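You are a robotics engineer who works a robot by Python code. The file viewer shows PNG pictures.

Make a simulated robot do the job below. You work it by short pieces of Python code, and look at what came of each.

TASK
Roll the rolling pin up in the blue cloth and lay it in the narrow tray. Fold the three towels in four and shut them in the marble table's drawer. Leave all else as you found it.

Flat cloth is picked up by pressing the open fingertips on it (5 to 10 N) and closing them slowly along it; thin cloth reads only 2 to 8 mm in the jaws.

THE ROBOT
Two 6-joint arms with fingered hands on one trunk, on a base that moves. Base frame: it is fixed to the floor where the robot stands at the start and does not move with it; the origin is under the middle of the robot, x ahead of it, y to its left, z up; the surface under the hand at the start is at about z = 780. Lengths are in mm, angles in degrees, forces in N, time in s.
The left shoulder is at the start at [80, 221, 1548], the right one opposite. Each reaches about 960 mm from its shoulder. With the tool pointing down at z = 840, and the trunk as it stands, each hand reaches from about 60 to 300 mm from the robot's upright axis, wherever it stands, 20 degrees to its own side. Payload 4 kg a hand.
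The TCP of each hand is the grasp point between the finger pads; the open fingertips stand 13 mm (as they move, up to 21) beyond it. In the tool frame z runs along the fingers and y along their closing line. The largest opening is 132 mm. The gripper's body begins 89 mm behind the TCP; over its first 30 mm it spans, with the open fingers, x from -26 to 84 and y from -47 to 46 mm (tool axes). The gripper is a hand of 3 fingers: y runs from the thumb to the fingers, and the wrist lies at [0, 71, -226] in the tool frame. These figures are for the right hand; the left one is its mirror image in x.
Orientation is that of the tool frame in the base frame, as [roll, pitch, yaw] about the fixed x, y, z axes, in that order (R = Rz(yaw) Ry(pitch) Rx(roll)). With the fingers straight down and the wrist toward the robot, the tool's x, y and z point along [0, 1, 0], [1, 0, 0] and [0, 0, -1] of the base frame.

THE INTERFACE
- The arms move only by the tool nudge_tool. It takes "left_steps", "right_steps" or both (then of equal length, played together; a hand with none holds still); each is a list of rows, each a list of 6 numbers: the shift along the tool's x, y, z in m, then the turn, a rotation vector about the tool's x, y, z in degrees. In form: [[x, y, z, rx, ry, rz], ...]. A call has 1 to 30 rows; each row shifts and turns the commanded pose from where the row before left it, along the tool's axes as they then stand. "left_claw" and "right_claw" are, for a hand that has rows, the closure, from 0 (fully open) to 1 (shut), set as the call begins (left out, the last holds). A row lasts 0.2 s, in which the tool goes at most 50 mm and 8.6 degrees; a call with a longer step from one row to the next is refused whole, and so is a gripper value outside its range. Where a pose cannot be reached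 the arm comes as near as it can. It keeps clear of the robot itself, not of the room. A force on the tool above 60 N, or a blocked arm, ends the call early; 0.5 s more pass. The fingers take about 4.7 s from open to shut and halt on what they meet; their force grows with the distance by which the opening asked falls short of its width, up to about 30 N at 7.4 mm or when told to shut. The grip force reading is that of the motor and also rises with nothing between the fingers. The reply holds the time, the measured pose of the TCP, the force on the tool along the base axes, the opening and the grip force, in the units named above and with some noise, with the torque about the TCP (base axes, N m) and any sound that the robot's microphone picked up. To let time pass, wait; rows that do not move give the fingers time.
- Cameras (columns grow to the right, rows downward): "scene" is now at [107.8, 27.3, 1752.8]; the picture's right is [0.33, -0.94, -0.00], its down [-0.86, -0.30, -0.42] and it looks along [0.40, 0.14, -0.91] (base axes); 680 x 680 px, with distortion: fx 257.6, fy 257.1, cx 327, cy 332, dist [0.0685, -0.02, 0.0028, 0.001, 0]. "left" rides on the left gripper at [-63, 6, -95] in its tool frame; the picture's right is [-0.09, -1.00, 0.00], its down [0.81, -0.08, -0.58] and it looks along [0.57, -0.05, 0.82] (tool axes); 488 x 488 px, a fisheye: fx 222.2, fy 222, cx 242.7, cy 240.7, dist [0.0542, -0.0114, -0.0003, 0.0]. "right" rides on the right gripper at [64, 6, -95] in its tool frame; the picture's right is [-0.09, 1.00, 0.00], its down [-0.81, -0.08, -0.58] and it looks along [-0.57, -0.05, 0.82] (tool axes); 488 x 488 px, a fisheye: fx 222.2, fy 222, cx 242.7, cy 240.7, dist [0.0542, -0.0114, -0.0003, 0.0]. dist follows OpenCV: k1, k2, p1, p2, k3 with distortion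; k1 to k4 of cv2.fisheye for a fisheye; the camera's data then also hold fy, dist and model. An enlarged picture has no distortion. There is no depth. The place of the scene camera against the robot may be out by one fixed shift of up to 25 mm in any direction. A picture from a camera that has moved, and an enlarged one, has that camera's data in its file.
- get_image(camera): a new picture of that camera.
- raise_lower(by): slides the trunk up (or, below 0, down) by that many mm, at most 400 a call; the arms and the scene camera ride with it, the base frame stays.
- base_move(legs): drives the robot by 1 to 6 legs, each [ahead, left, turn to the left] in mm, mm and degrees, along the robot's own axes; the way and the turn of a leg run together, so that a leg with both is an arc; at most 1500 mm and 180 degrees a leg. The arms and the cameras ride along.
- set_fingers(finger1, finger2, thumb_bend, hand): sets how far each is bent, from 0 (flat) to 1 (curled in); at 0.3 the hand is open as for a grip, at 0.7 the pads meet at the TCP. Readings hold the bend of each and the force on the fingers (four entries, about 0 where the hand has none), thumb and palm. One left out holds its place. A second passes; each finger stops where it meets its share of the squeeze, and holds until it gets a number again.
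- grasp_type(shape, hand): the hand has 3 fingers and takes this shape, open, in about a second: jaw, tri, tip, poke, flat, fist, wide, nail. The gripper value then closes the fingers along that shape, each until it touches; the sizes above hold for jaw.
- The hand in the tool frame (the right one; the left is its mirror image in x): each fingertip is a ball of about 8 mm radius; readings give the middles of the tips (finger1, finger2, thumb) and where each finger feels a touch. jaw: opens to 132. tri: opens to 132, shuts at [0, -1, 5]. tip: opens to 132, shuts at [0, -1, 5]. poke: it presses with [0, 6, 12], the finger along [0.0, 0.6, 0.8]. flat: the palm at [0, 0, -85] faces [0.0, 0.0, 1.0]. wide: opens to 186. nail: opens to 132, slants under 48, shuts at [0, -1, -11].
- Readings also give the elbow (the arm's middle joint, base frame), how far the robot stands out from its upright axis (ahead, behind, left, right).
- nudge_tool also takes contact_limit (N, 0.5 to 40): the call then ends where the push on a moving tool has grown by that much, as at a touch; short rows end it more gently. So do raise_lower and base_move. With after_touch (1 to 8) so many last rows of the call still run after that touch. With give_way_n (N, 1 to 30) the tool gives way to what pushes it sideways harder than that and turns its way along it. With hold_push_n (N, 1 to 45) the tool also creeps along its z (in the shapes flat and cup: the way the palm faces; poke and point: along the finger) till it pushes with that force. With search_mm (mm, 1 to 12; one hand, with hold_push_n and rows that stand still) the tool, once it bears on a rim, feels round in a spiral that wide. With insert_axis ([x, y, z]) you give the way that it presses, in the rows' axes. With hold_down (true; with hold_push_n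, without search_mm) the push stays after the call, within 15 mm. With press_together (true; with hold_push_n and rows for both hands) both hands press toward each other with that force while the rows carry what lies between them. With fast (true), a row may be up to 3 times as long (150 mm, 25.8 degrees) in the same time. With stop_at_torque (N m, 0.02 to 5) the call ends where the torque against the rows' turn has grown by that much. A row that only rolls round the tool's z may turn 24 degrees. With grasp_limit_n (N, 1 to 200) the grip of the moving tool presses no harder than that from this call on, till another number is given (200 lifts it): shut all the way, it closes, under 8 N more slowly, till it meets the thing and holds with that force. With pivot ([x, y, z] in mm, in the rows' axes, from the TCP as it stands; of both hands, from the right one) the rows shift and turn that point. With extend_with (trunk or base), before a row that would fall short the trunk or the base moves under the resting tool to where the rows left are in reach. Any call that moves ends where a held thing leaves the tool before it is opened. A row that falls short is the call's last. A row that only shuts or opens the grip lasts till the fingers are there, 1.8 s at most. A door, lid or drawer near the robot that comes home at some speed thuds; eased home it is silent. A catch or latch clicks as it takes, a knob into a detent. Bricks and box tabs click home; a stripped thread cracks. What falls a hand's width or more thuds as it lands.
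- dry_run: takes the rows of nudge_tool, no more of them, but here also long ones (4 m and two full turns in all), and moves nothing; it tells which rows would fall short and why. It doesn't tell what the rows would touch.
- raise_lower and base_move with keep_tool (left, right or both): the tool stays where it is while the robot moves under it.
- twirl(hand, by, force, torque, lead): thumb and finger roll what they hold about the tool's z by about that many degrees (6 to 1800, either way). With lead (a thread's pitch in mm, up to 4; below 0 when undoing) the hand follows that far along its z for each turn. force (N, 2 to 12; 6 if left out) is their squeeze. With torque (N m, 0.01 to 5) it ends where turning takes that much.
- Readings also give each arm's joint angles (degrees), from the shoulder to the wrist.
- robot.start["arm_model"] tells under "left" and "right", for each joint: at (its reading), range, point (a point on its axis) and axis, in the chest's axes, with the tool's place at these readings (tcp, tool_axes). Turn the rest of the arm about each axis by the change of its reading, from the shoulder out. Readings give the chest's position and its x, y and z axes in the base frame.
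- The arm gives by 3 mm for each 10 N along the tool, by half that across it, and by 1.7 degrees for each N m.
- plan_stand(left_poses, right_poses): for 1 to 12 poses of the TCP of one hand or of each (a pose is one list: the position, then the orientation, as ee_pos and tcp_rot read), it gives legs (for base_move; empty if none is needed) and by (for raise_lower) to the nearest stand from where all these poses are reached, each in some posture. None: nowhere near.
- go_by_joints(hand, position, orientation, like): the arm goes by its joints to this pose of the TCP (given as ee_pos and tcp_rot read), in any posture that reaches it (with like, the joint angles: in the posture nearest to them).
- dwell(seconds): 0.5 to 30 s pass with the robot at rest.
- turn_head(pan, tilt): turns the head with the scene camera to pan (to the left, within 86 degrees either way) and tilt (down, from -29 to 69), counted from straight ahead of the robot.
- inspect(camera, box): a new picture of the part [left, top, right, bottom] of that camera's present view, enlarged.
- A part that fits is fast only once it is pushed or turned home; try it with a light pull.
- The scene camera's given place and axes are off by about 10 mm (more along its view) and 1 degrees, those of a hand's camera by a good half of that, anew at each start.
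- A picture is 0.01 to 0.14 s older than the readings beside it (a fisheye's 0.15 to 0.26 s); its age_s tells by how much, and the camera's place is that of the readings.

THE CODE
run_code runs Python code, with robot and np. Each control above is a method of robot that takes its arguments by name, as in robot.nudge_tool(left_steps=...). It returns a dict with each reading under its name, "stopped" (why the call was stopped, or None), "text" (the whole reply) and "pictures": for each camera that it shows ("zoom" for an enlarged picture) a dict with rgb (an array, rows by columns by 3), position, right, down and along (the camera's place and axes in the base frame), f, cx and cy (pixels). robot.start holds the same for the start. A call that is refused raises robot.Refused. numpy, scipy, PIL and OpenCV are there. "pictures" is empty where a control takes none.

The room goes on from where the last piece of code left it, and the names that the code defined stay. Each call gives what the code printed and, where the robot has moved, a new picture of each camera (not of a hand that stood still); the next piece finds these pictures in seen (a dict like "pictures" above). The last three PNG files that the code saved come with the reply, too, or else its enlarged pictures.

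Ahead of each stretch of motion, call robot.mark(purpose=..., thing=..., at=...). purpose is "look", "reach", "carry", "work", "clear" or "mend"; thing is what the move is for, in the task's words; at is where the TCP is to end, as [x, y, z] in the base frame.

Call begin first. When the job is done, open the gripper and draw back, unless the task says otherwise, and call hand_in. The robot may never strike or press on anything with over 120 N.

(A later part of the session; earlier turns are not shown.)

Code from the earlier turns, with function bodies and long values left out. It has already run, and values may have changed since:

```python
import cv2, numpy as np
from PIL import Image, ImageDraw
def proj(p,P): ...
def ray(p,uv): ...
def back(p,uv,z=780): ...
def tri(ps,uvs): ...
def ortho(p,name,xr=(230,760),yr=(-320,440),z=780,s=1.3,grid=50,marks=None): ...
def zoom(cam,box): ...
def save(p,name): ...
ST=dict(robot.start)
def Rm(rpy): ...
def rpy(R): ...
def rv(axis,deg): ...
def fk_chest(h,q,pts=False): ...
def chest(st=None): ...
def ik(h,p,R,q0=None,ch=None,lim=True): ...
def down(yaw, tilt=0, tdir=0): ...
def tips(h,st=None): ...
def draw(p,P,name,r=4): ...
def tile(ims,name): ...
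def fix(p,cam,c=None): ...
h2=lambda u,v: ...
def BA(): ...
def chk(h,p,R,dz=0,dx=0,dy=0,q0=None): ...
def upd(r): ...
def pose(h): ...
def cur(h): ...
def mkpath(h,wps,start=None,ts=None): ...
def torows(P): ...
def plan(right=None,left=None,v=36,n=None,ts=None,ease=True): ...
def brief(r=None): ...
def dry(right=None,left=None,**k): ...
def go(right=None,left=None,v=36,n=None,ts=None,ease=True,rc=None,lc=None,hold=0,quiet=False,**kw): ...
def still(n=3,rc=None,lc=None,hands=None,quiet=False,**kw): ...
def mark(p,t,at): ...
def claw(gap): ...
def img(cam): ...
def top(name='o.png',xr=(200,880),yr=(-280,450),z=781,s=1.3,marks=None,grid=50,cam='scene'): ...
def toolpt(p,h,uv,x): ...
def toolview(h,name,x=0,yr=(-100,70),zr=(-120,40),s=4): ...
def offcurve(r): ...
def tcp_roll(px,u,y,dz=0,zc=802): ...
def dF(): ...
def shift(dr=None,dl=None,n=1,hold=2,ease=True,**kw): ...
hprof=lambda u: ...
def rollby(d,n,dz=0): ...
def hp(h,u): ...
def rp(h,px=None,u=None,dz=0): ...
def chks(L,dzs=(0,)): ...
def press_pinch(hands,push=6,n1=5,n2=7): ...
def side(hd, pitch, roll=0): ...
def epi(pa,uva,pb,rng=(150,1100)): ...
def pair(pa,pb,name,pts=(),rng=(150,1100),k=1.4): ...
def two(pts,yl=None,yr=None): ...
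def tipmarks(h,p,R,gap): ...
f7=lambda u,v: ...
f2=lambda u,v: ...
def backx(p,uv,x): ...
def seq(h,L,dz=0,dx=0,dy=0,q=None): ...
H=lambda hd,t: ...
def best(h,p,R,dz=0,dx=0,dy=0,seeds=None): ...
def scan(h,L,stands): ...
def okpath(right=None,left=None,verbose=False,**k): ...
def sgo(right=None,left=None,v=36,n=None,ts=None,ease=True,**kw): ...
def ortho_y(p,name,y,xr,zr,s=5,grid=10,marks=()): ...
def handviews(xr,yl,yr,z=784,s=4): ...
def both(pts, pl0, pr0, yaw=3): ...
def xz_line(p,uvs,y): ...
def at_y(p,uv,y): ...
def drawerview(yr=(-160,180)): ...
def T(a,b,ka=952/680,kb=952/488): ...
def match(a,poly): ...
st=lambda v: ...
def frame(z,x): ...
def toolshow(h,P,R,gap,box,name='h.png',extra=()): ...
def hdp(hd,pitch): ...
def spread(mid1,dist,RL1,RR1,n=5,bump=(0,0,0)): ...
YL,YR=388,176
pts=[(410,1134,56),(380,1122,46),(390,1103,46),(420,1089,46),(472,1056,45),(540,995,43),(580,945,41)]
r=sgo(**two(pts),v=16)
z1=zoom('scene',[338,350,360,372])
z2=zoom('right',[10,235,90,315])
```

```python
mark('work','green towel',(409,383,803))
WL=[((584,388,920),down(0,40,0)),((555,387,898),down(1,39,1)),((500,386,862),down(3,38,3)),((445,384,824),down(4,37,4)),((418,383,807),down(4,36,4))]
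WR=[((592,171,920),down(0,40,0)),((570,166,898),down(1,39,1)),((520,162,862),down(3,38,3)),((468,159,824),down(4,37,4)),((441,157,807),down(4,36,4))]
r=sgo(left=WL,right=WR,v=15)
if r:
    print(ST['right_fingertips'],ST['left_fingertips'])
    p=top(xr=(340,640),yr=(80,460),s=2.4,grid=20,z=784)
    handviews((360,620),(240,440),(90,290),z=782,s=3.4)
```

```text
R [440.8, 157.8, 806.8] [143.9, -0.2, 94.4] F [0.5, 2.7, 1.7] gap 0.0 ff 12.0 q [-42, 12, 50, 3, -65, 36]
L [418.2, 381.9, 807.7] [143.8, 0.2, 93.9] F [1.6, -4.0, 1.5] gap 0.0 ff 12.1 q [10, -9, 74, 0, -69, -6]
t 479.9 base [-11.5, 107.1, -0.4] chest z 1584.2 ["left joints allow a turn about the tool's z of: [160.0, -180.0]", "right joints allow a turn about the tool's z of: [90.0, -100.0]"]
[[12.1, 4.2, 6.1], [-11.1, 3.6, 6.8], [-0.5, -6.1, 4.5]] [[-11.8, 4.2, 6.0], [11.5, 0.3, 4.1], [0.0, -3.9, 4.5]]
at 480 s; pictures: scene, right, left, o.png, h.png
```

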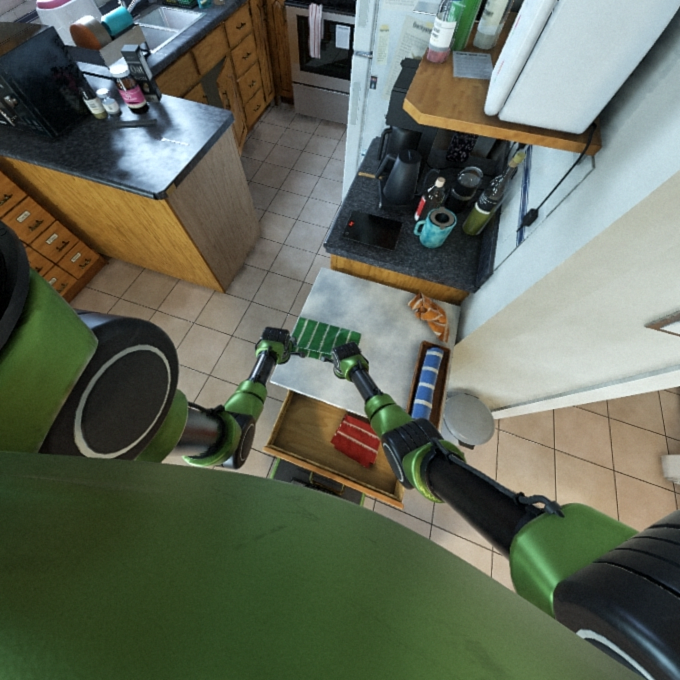

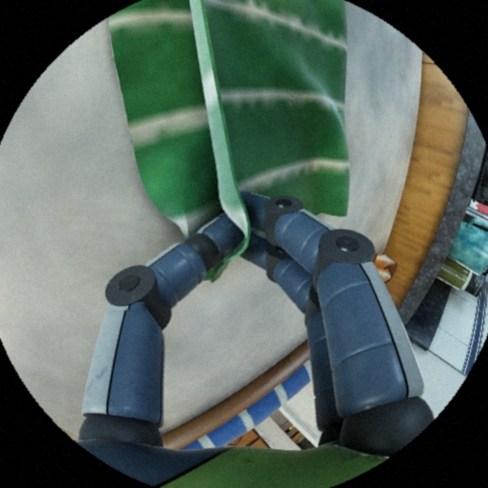

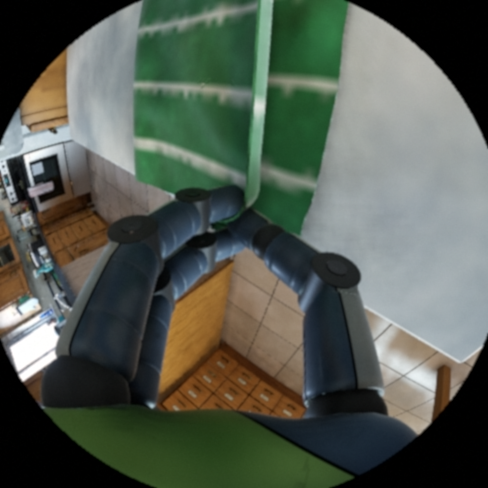

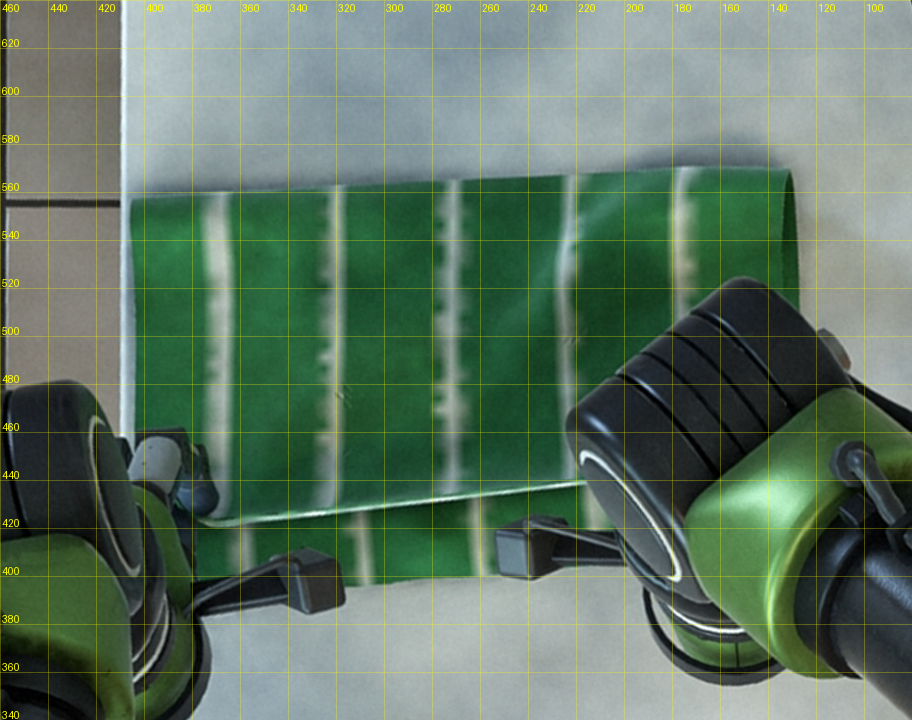

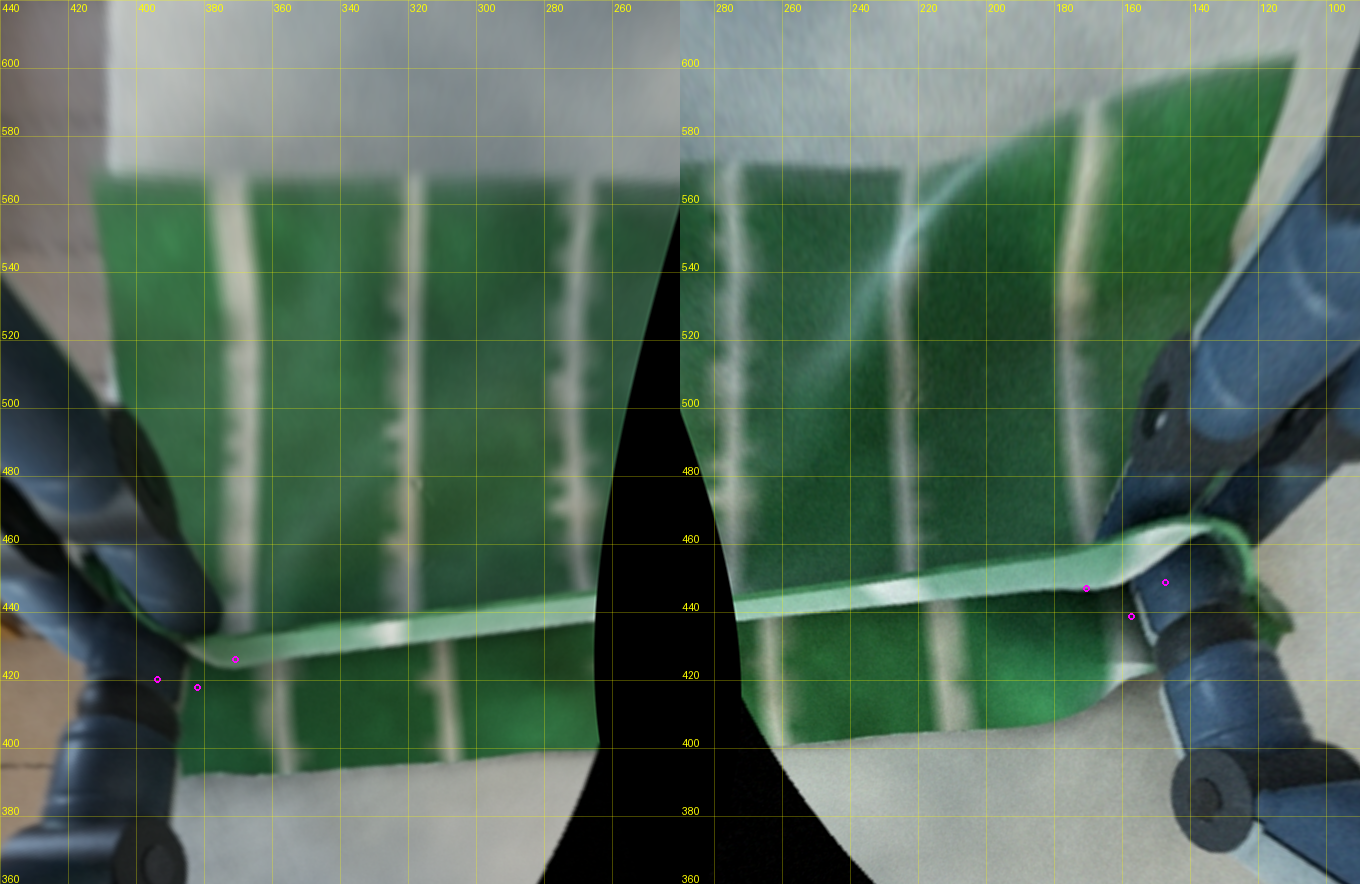

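```python
r=sgo(left=[((402,369,803),down(4,36,4))],right=[((421,149,803),down(4,36,4))],v=9)
mark('clear','green towel',(375,369,835))
def rel_rows(h,steps):
    R=pose(h)[1];return [list(R.T@np.array(v,float)/1000)+[0,0,0] for v in steps]
steps=[[0,0,1],[-1,0,3],[-2,0,4],[-4,0,5],[-8,0,7],[-12,0,12]]
r=upd(robot.nudge_tool(left_steps=rel_rows('left',steps),right_steps=rel_rows('right',steps),left_claw=claw(24),right_claw=claw(26)));brief(r)
p=top(xr=(340,640),yr=(80,460),s=2.4,grid=20,z=784)
handviews((360,620),(240,440),(90,290),z=784,s=3.4)
```

```text
R [420.9, 147.8, 802.6] [144.0, -0.2, 93.8] F [0.4, 1.1, 2.1] gap 0.0 ff 12.3 q [-43, 8, 54, 3, -66, 37]
L [401.7, 369.9, 802.9] [144.3, 0.1, 94.1] F [1.3, -2.6, 1.4] gap 0.0 ff 12.3 q [8, -11, 75, 0, -69, -4]
t 481.6 base [-11.5, 107.1, -0.4] chest z 1584.2 ["left joints allow a turn about the tool's z of: [160.0, -170.0]", "right joints allow a turn about the tool's z of: [90.0, -230.0]"]
R [394.0, 148.0, 835.0] [144.0, -0.2, 93.9] F [0.7, -1.6, 1.8] gap 26.2 ff 0.2 q [-46, 2, 69, 3, -73, 41]
L [374.5, 370.0, 834.7] [144.4, 0.0, 94.0] F [1.2, 0.6, 1.2] gap 24.5 ff 0.0 q [9, -17, 86, 0, -74, -5]
t 483.5 base [-11.5, 107.1, -0.4] chest z 1584.2 ["left joints allow a turn about the tool's z of: [160.0, -180.0]", "right joints allow a turn about the tool's z of: [100.0, -240.0]"]
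at 484 s; pictures: scene, right, left, o.png, h.png
```

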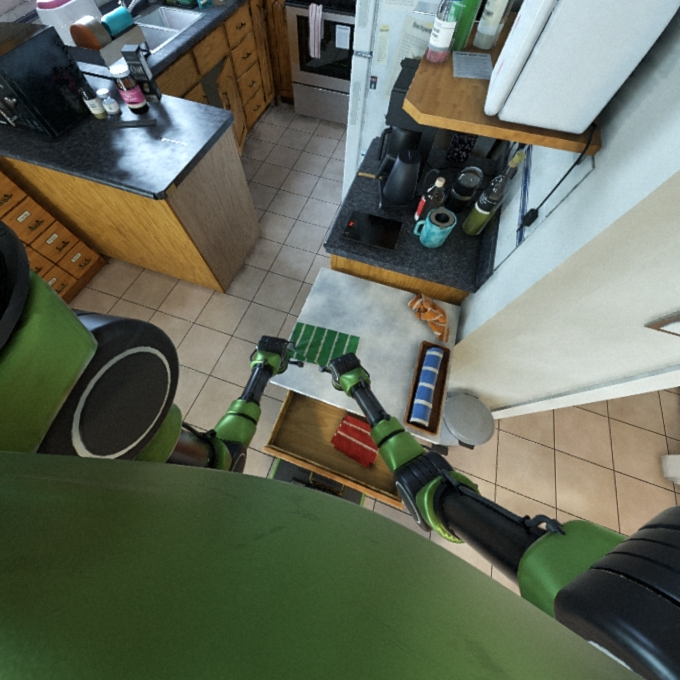

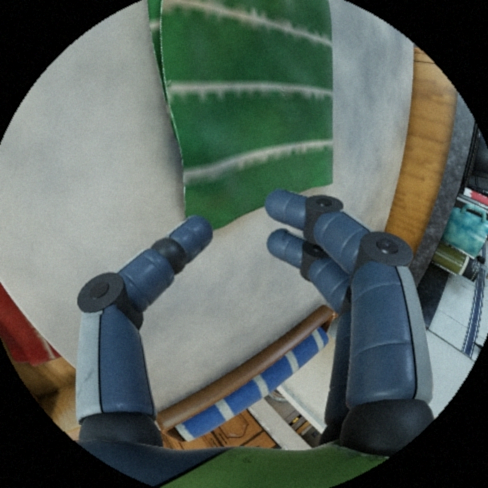

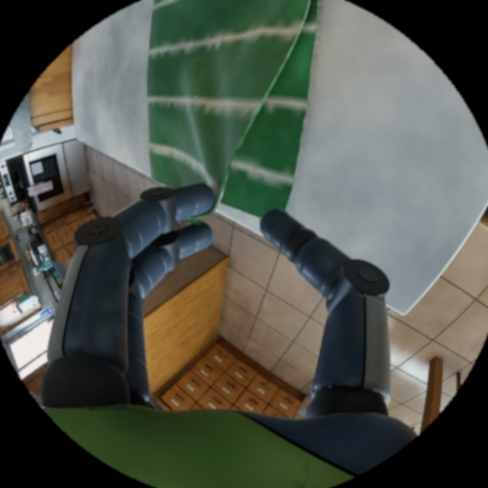

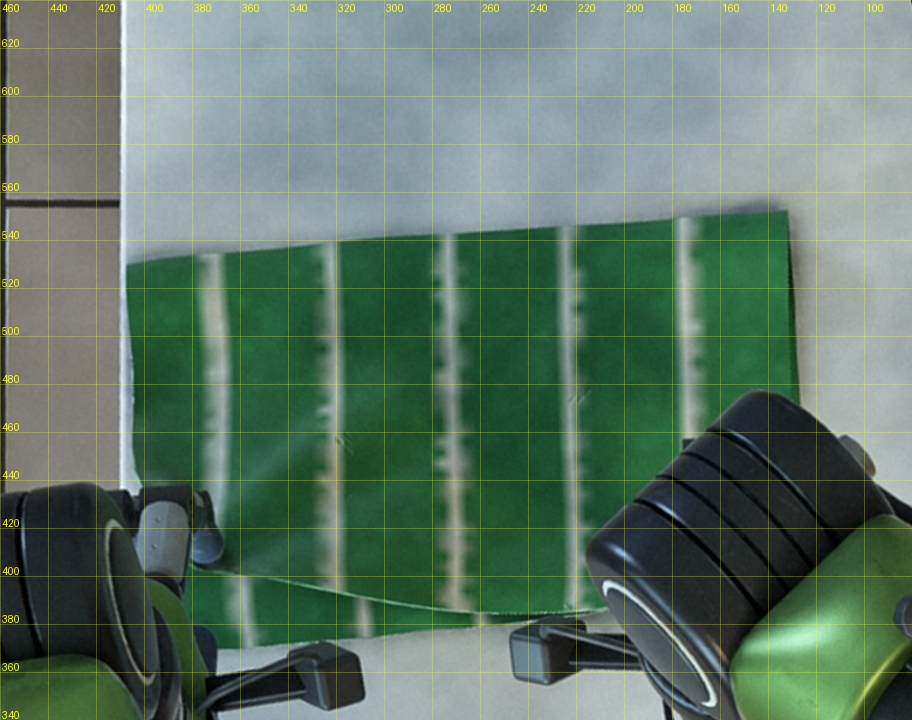

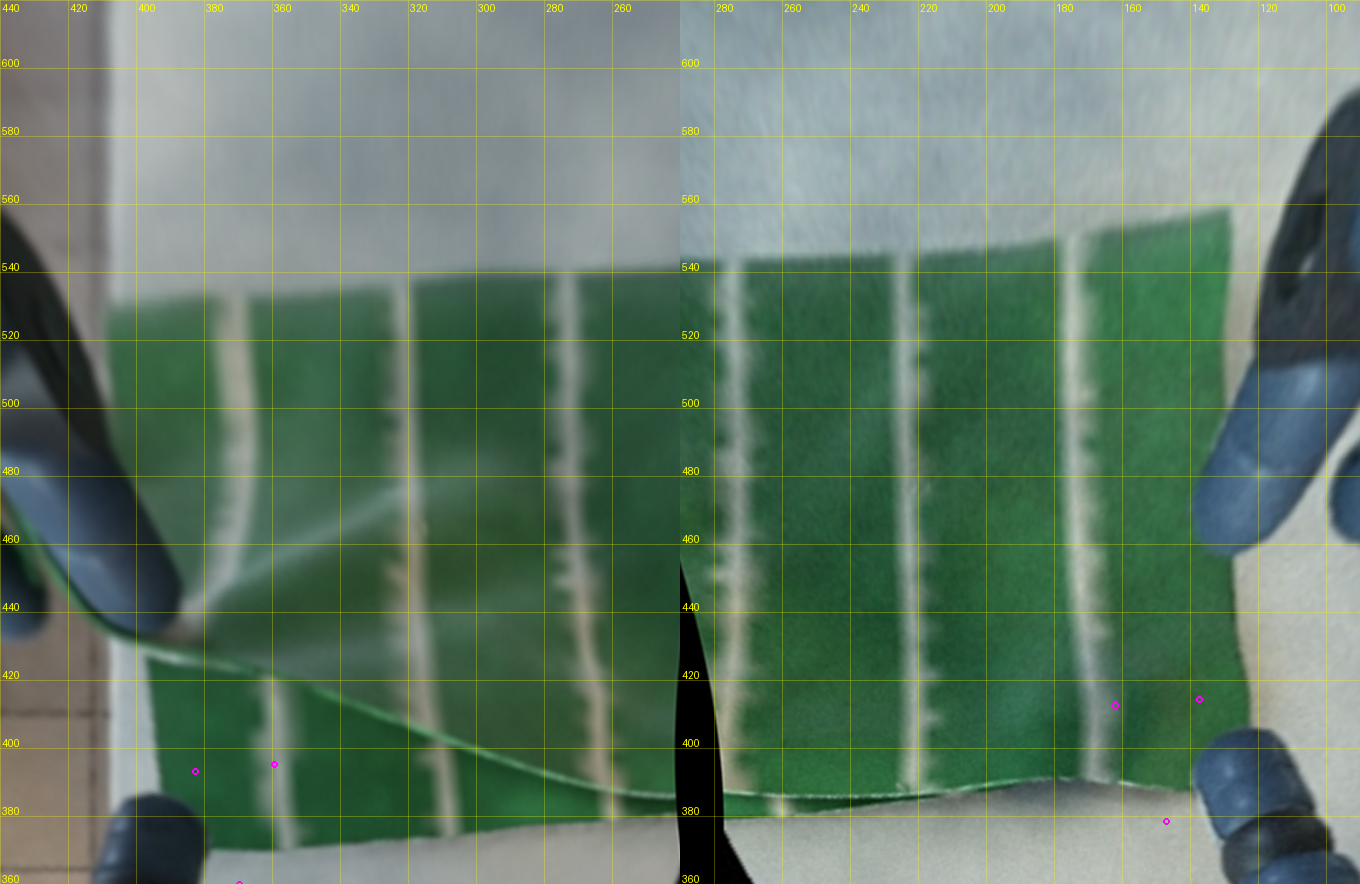

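```python
z1=zoom('left',[150,150,290,290]);z2=zoom('scene',[270,330,310,370])
tile([Image.fromarray(z1['rgb']).resize((900,900),Image.LANCZOS),Image.fromarray(z2['rgb']).resize((900,900),Image.LANCZOS)],'h.png')
print({k:v for k,v in ST.items() if k.startswith('left')})
```

```text
{'left_ee_pos': [374.5, 370.0, 834.7], 'left_tcp_rot': [144.4, 0.0, 94.0], 'left_wrist_force': [1.2, 0.6, 1.2], 'left_torque': [-0.06, 0.28, 0.01], 'left_finger_gap': 24.5, 'left_finger_force': 0.0, 'left_shape': 'jaw', 'left_bend': [0.63, 0.63, 0.63], 'left_finger forces': [0.0, 0.0, 0.0, 0.0, 0.0, 0.0], 'left_fingertips': [[-12.2, 20.3, 5.8], [11.3, 20.1, 5.5], [0.5, -20.7, 3.6]], 'left_joint angles': [9.0, -16.8, 0.0, 86.5, -0.4, -74.0, -4.7], 'left_elbow': [-4.0, 317.0, 1214.0], 'left_mean force': [1.88, -0.56, 1.62], "left joints allow a turn about the tool's z of": [160.0, -180.0], 'left_touch': [None, None, [0.0, -26.9, 10.4]], 'left hand out of reach, approached as far as the arm can': 'row 17 (row 17: joint 5 at its end (1 is at the shoulder); short by 3.0 mm and 3.0 degrees)'}
at 484 s; pictures: h.png
```

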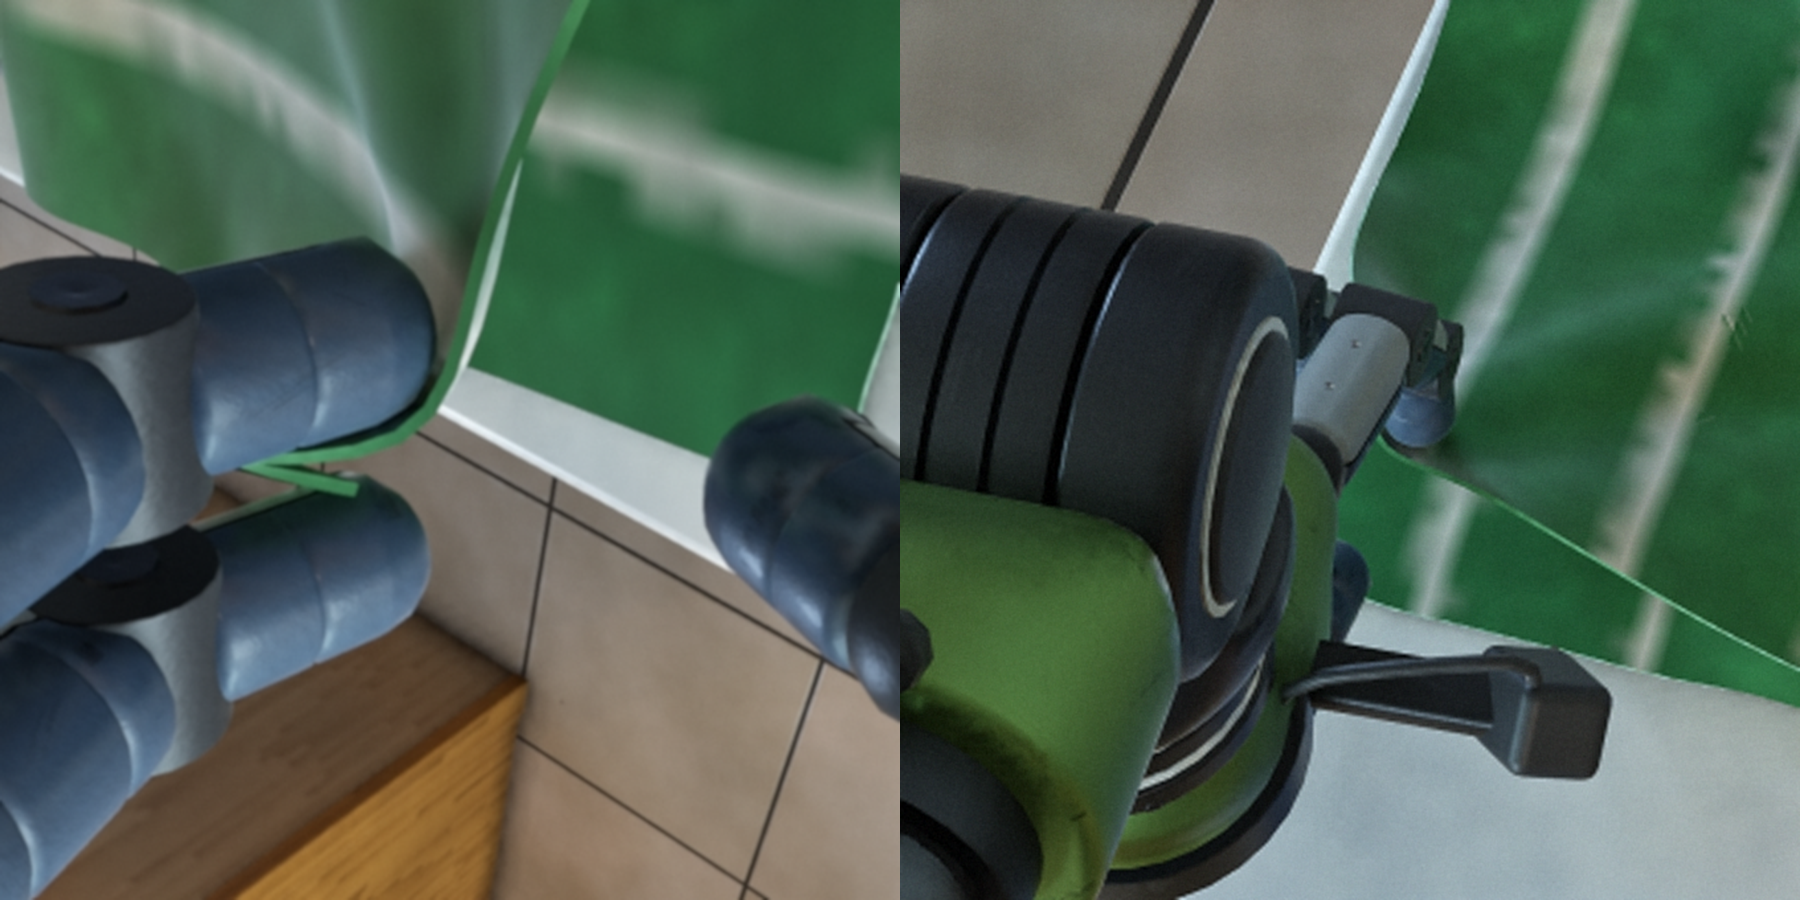

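```python
mark('mend','green towel',(365,368,815))
r=go(left=[((365,368,813),down(4,33,4))],v=12,quiet=True)
r=upd(robot.set_fingers(finger2=0.3,hand='left'));print(ST['left_fingertips'],ST['left_bend'])
z1=zoom('left',[60,100,340,380]);z2=zoom('scene',[265,315,335,385])
tile([Image.fromarray(z1['rgb']).resize((900,900),Image.LANCZOS),Image.fromarray(z2['rgb']).resize((900,900),Image.LANCZOS)],'h.png')
```

```text
[[-12.2, 20.3, 5.8], [12.7, 54.8, 8.0], [0.5, -20.7, 3.6]] [0.63, 0.41, 0.63]
at 486 s; pictures: scene, left, h.png
```

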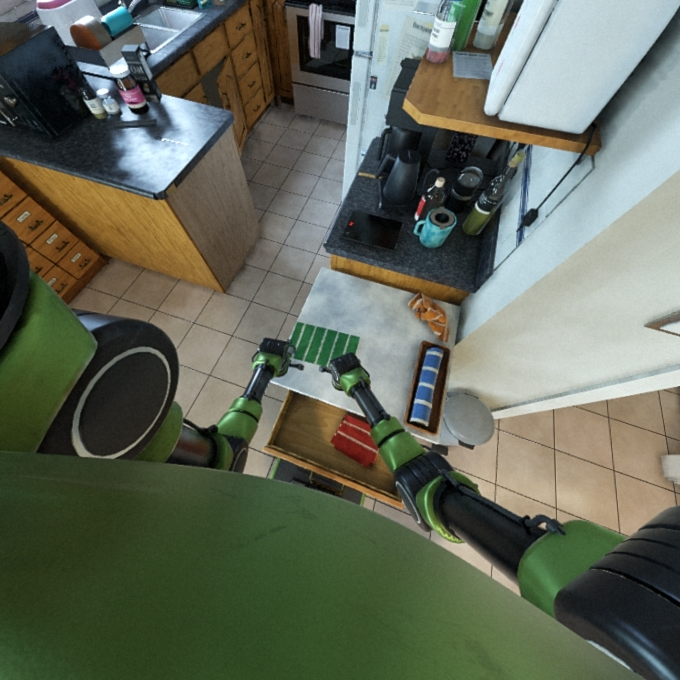

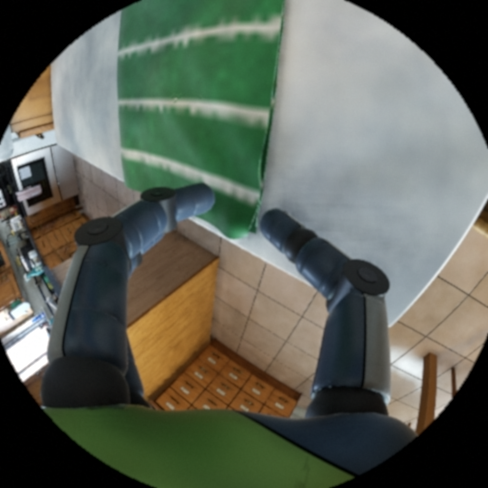

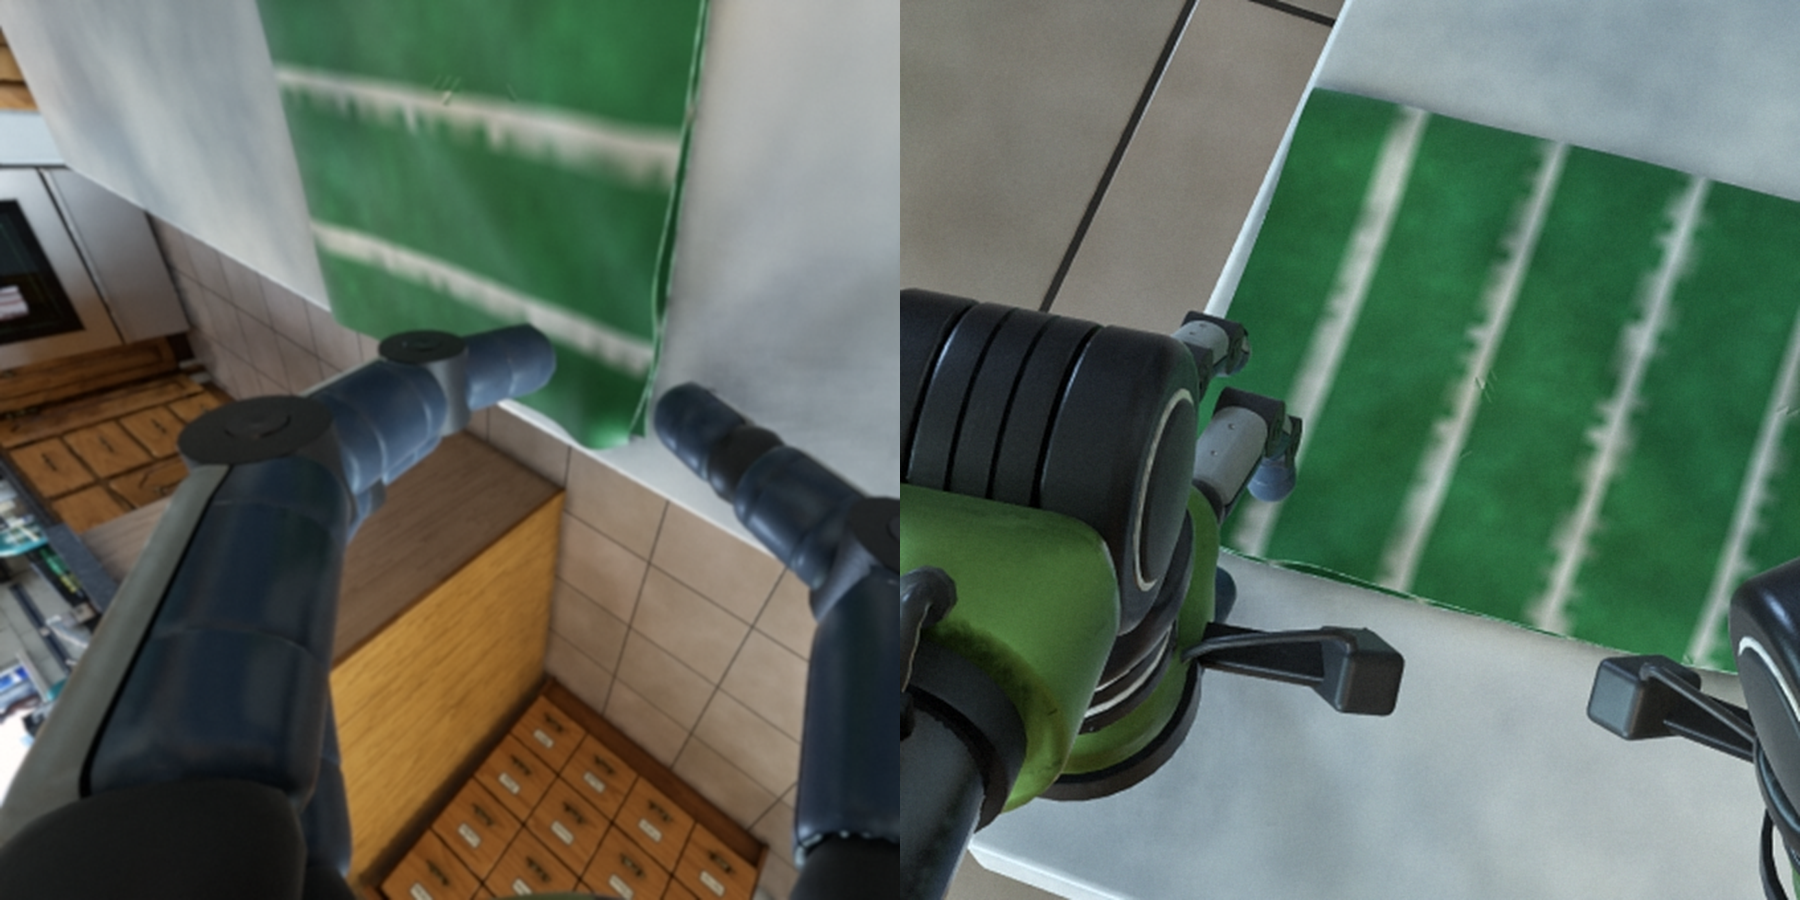

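```python
cz=chest()[0][2]
for c in (1450,1430,1410):
    L={'p':((450,342,796),down(-80)),'d':((447,385,796),down(-83)),'u':((448,405,835),H(-88,18)),'u2':((448,465,835),H(-90,55)),'pre':((448,472,783),H(-90,73)),'grip':((448,425,781),H(-90,73))}
    scan('left',L,[(c-cz,0,0)])
```

```text
stand dz,dx,dy (np.float64(-134.20000000000005), 0, 0)
   p      [ -8.   4.  83. -38. -99. -74.] 0
   d      [ -2.   2.  85. -39. -93. -81.] 0
   u      [  12.    1.   94.  -22.  -91. -101.] 0
   u2     [  36.   16.   67.   12.  -92. -127.] 0
   pre    [  42.   38.   12.   25.  -73. -143.] 15
   grip   [  38.   34.   16.   27.  -74. -140.] 0
stand dz,dx,dy (np.float64(-154.20000000000005), 0, 0)
   p      [  -8.    3.   87.  -39. -102.  -76.] 0
   d      [ -2.   2.  89. -40. -96. -83.] 0
   u      [  12.    1.   97.  -22.  -95. -102.] 0
   u2     [  36.   15.   72.   12.  -96. -126.] 0
   pre    [  42.   39.   12.   25.  -76. -143.] 3
   grip   [  38.   26.   36.   26.  -84. -135.] 0
stand dz,dx,dy (np.float64(-174.20000000000005), 0, 0)
   p      [  -8.    3.   91.  -39. -104.  -78.] 0
   d      [ -2.   1.  92. -40. -99. -86.] 0
   u      [  12.    2.  100.  -22.  -98. -104.] 0
   u2     [  36.   15.   76.   12.  -99. -125.] 0
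   pre    [  42.   31.   31.   24.  -86. -138.] 0
   grip   [  38.   23.   45.   26.  -89. -133.] 0
at 486 s; pictures: none, as the robot has not moved
```

```python
mark('reach','green towel',(450,342,797))
WL=[((390,362,838),down(-15,26,-5)),((440,346,838),down(-65,9,-30)),((450,342,825),down(-80,3,-30))]
WR=[((410,60,880),down(8,42,8)),((450,-70,925),down(10,50,10))]
r=sgo(left=WL,right=WR,lc=claw(22))
if r:
    r=upd(robot.raise_lower(by=-172,keep_tool='both'));brief(r)
    p=top(xr=(340,600),yr=(80,460),s=2.4,grid=20,z=784,marks=[tuple(t[:2]) for t in tips('left')])
    pl=fix(img('left'),'left');ortho(pl,'a.png',xr=(350,560),yr=(260,440),z=784,s=4,grid=20,marks=[tuple(t[:2]) for t in tips('left')])
```

```text
R [449.6, -70.0, 925.7] [130.3, -0.1, 100.2] F [0.6, -1.6, 2.9] gap 26.2 ff 0.1 q [-5, -17, 98, 1, -72, -6]
L [449.8, 340.9, 825.4] [178.5, -2.3, 10.0] F [-0.2, 1.0, 1.1] gap 21.3 ff 0.0 q [-8, 7, 61, -38, -82, -61]
t 490.0 base [-11.5, 107.1, -0.4] chest z 1584.2 ["left joints allow a turn about the tool's z of: [90.0, -250.0]", "right joints allow a turn about the tool's z of: [180.0, -160.0]"]
R [449.5, -70.4, 926.7] [130.3, 0.0, 100.1] F [0.6, -1.8, 2.3] gap 26.2 ff 0.1 q [-5, -17, 128, 1, -101, -5]
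L [449.4, 341.4, 825.6] [178.5, -2.3, 10.0] F [0.3, 0.3, 0.9] gap 21.3 ff 0.0 q [-8, 1, 98, -39, -106, -80]
t 493.3 base [-11.5, 107.1, -0.4] chest z 1412.6 []
at 493 s; pictures: scene, right, left, o.png, a.png
```

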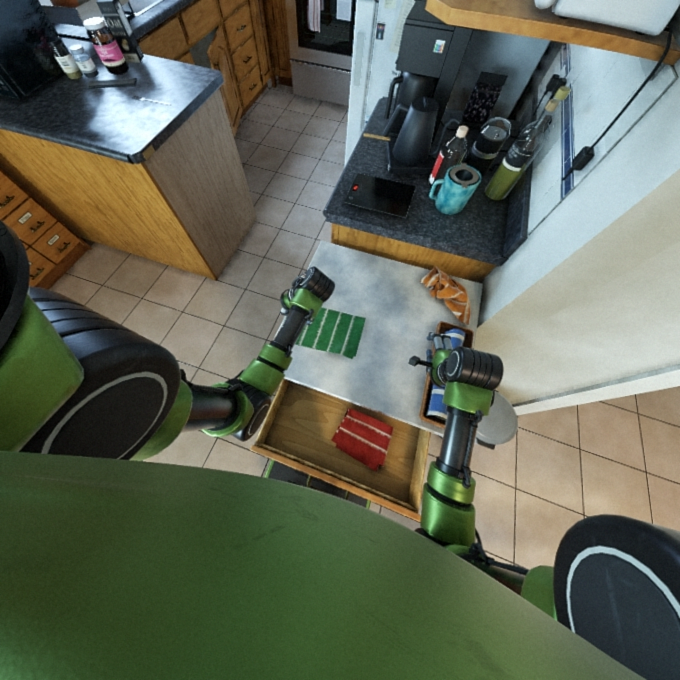

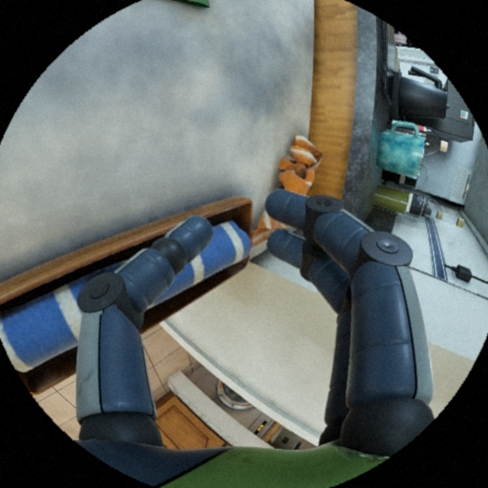

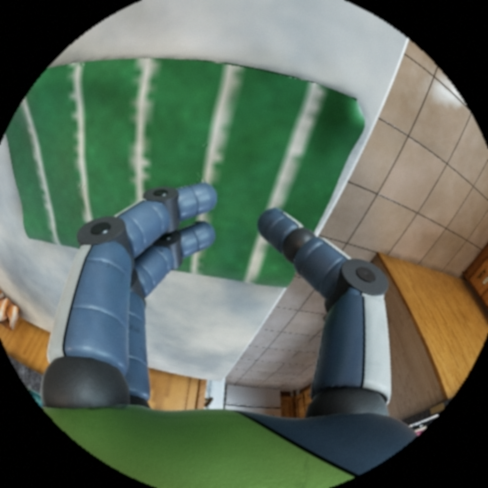

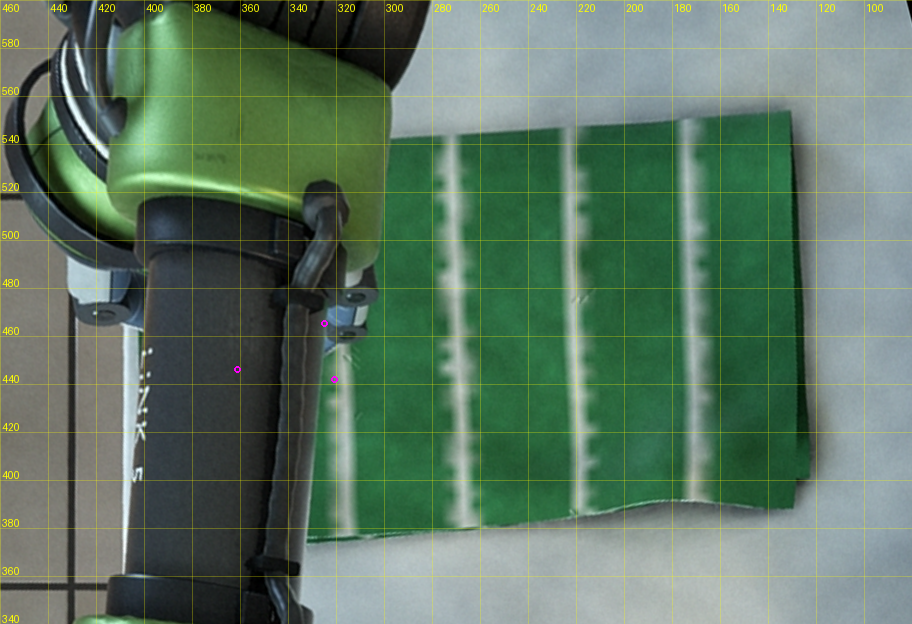

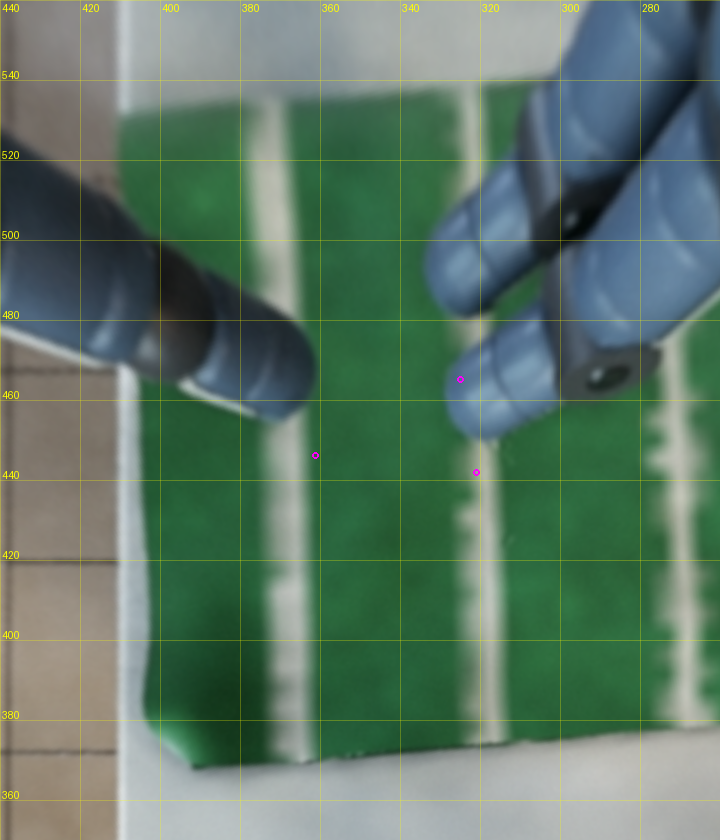

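```python
r=go(left=[((450,341,797.5),down(-80))],v=12,quiet=True)
mark('work','green towel',(448,383,796))
r=still(4,hands=['left'],hold_push_n=4,quiet=True);print(pose('left')[0],ST['left_wrist_force'])
r=shift(dl=(-2,42,0),n=5,hold=1,hold_push_n=4);print(pose('left')[0],ST['left_wrist_force'])
pl=fix(img('left'),'left');ortho(pl,'a.png',xr=(350,560),yr=(300,480),z=784,s=4,grid=20,marks=[tuple(t[:2]) for t in tips('left')])
```

```text
[450.4 340.7 795.8] [0.4, -0.3, 4.1]
[448.3 382.3 795.8] [0.6, -0.7, 3.5]
at 498 s; pictures: scene, left, a.png
```

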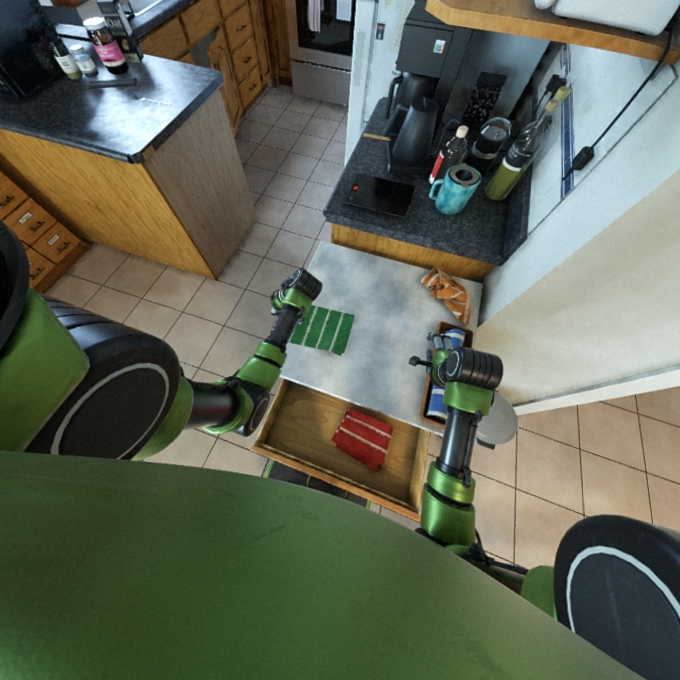

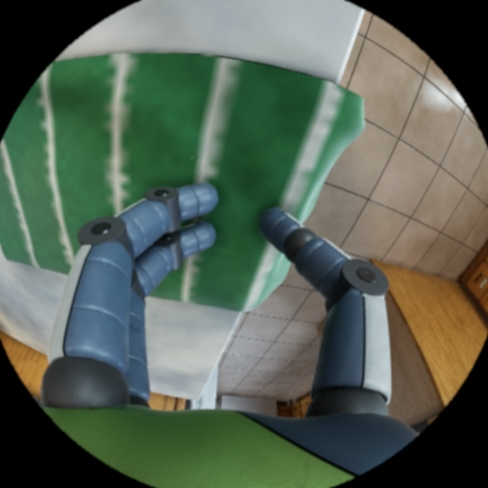

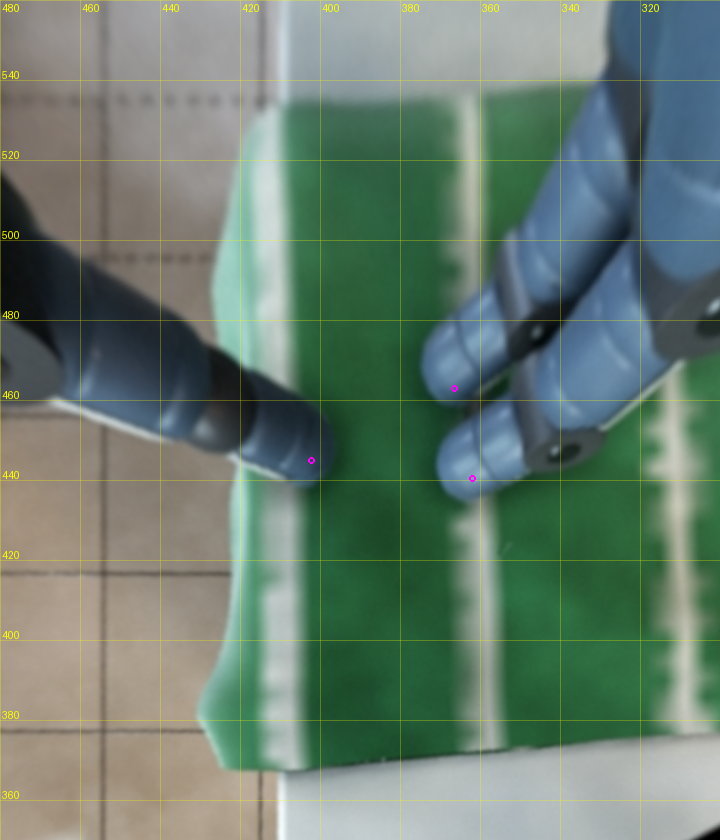

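```python
mark('reach','green towel',(450,425,778))
WL=[((448,386,812),down(-82,3,-82)),((448,410,838),H(-88,20)),((449,465,828),H(-90,55)),((450,474,775),H(-90,78))]
r=sgo(left=WL,lc=claw(50))
print(tips('left').round(1))
z=fix(zoom('left',[150,40,330,340]),'left');save(z,'h.png')
ortho_y(z,'a.png',430,(350,550),(725,810),s=5)
p=top(xr=(340,600),yr=(140,500),s=2.6,grid=20,z=780)
```

```text
15 rows: left hand would fall short: row 15 (row 15: the arm is stretched; short by 6.0 mm and 2.0 degrees; the last pose is in reach with the trunk moved by -100.0 mm; with extend_with the robot looks for a place from which the rows are in reach)
left fingertips at the last pose, as now bent (base frame): [[438.0, 466.0, 792.0], [462.0, 466.0, 792.0], [450.0, 475.0, 753.0]]
NOT RUN
[[440.5 361.8 790.4]
 [463.  366.4 791.6]
 [444.8 402.1 791.4]]
at 498 s; pictures: scene, h.png, a.png, o.png
```

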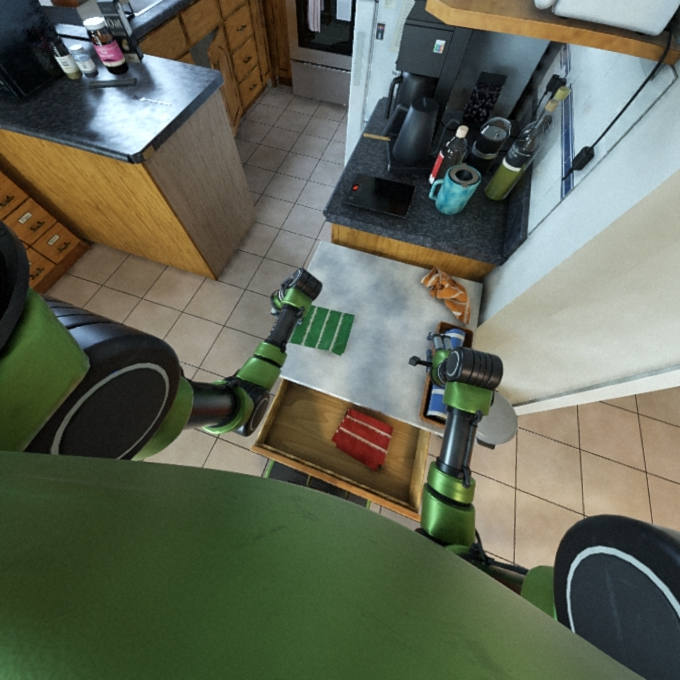

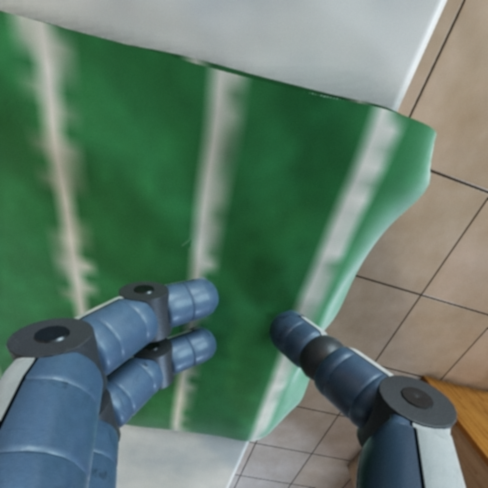

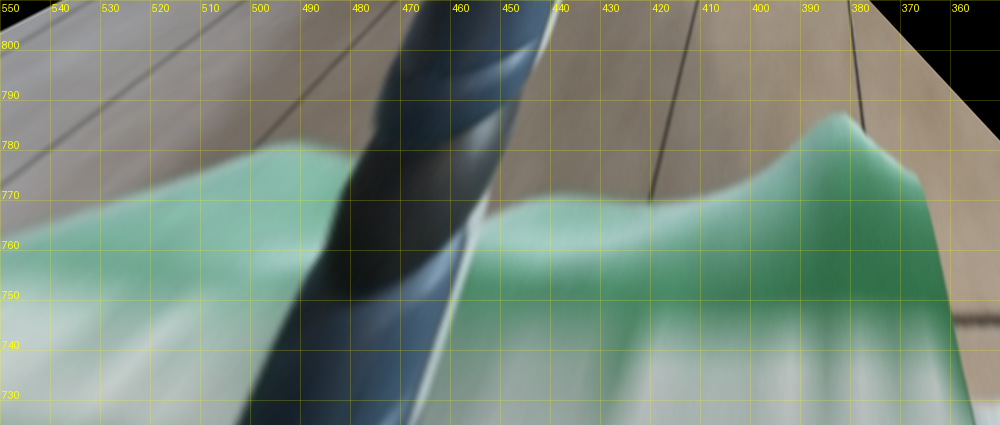

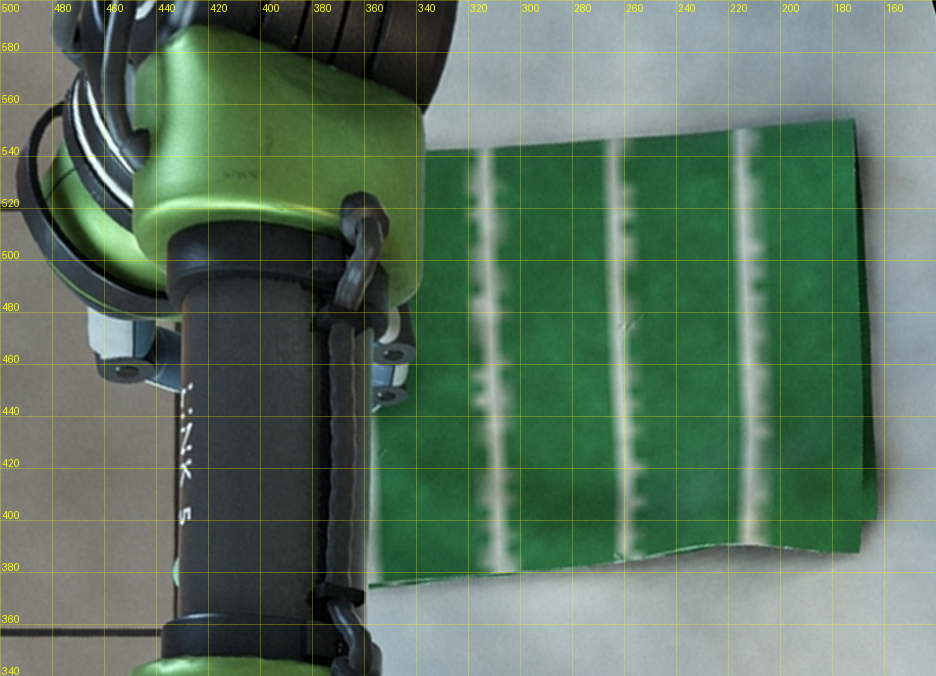

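```python
WL=[((448,386,812),down(-82,3,-82)),((448,410,838),H(-88,20)),((449,460,826),H(-89,53)),((449,462,777),H(-88,74))]
r=sgo(left=WL,lc=claw(50))
if r:
    print(tips('left').round(1))
    z=fix(zoom('left',[130,40,350,340]),'left');save(z,'h.png')
    ortho_y(z,'a.png',428,(350,550),(725,810),s=5)
    p=top(xr=(340,600),yr=(140,500),s=2.6,grid=20,z=780)
```

```text
R [449.6, -69.7, 925.9] [130.3, 0.1, 100.1] F [0.4, -2.1, 2.3] gap 26.2 ff 0.0 q [-5, -17, 128, 1, -100, -5]
L [448.4, 463.2, 776.5] [106.1, 0.2, 1.8] F [0.4, 0.0, 1.5] gap 50.0 ff 0.1 q [42, 29, 32, 25, -85, -137]
t 501.6 base [-11.5, 107.1, -0.4] chest z 1412.6 ["left joints allow a turn about the tool's z of: [30.0, -10.0]"]
[[436.3 448.8 806.4]
 [460.6 450.6 806.4]
 [448.  468.8 742.6]]
at 502 s; pictures: scene, left, h.png, a.png, o.png
```

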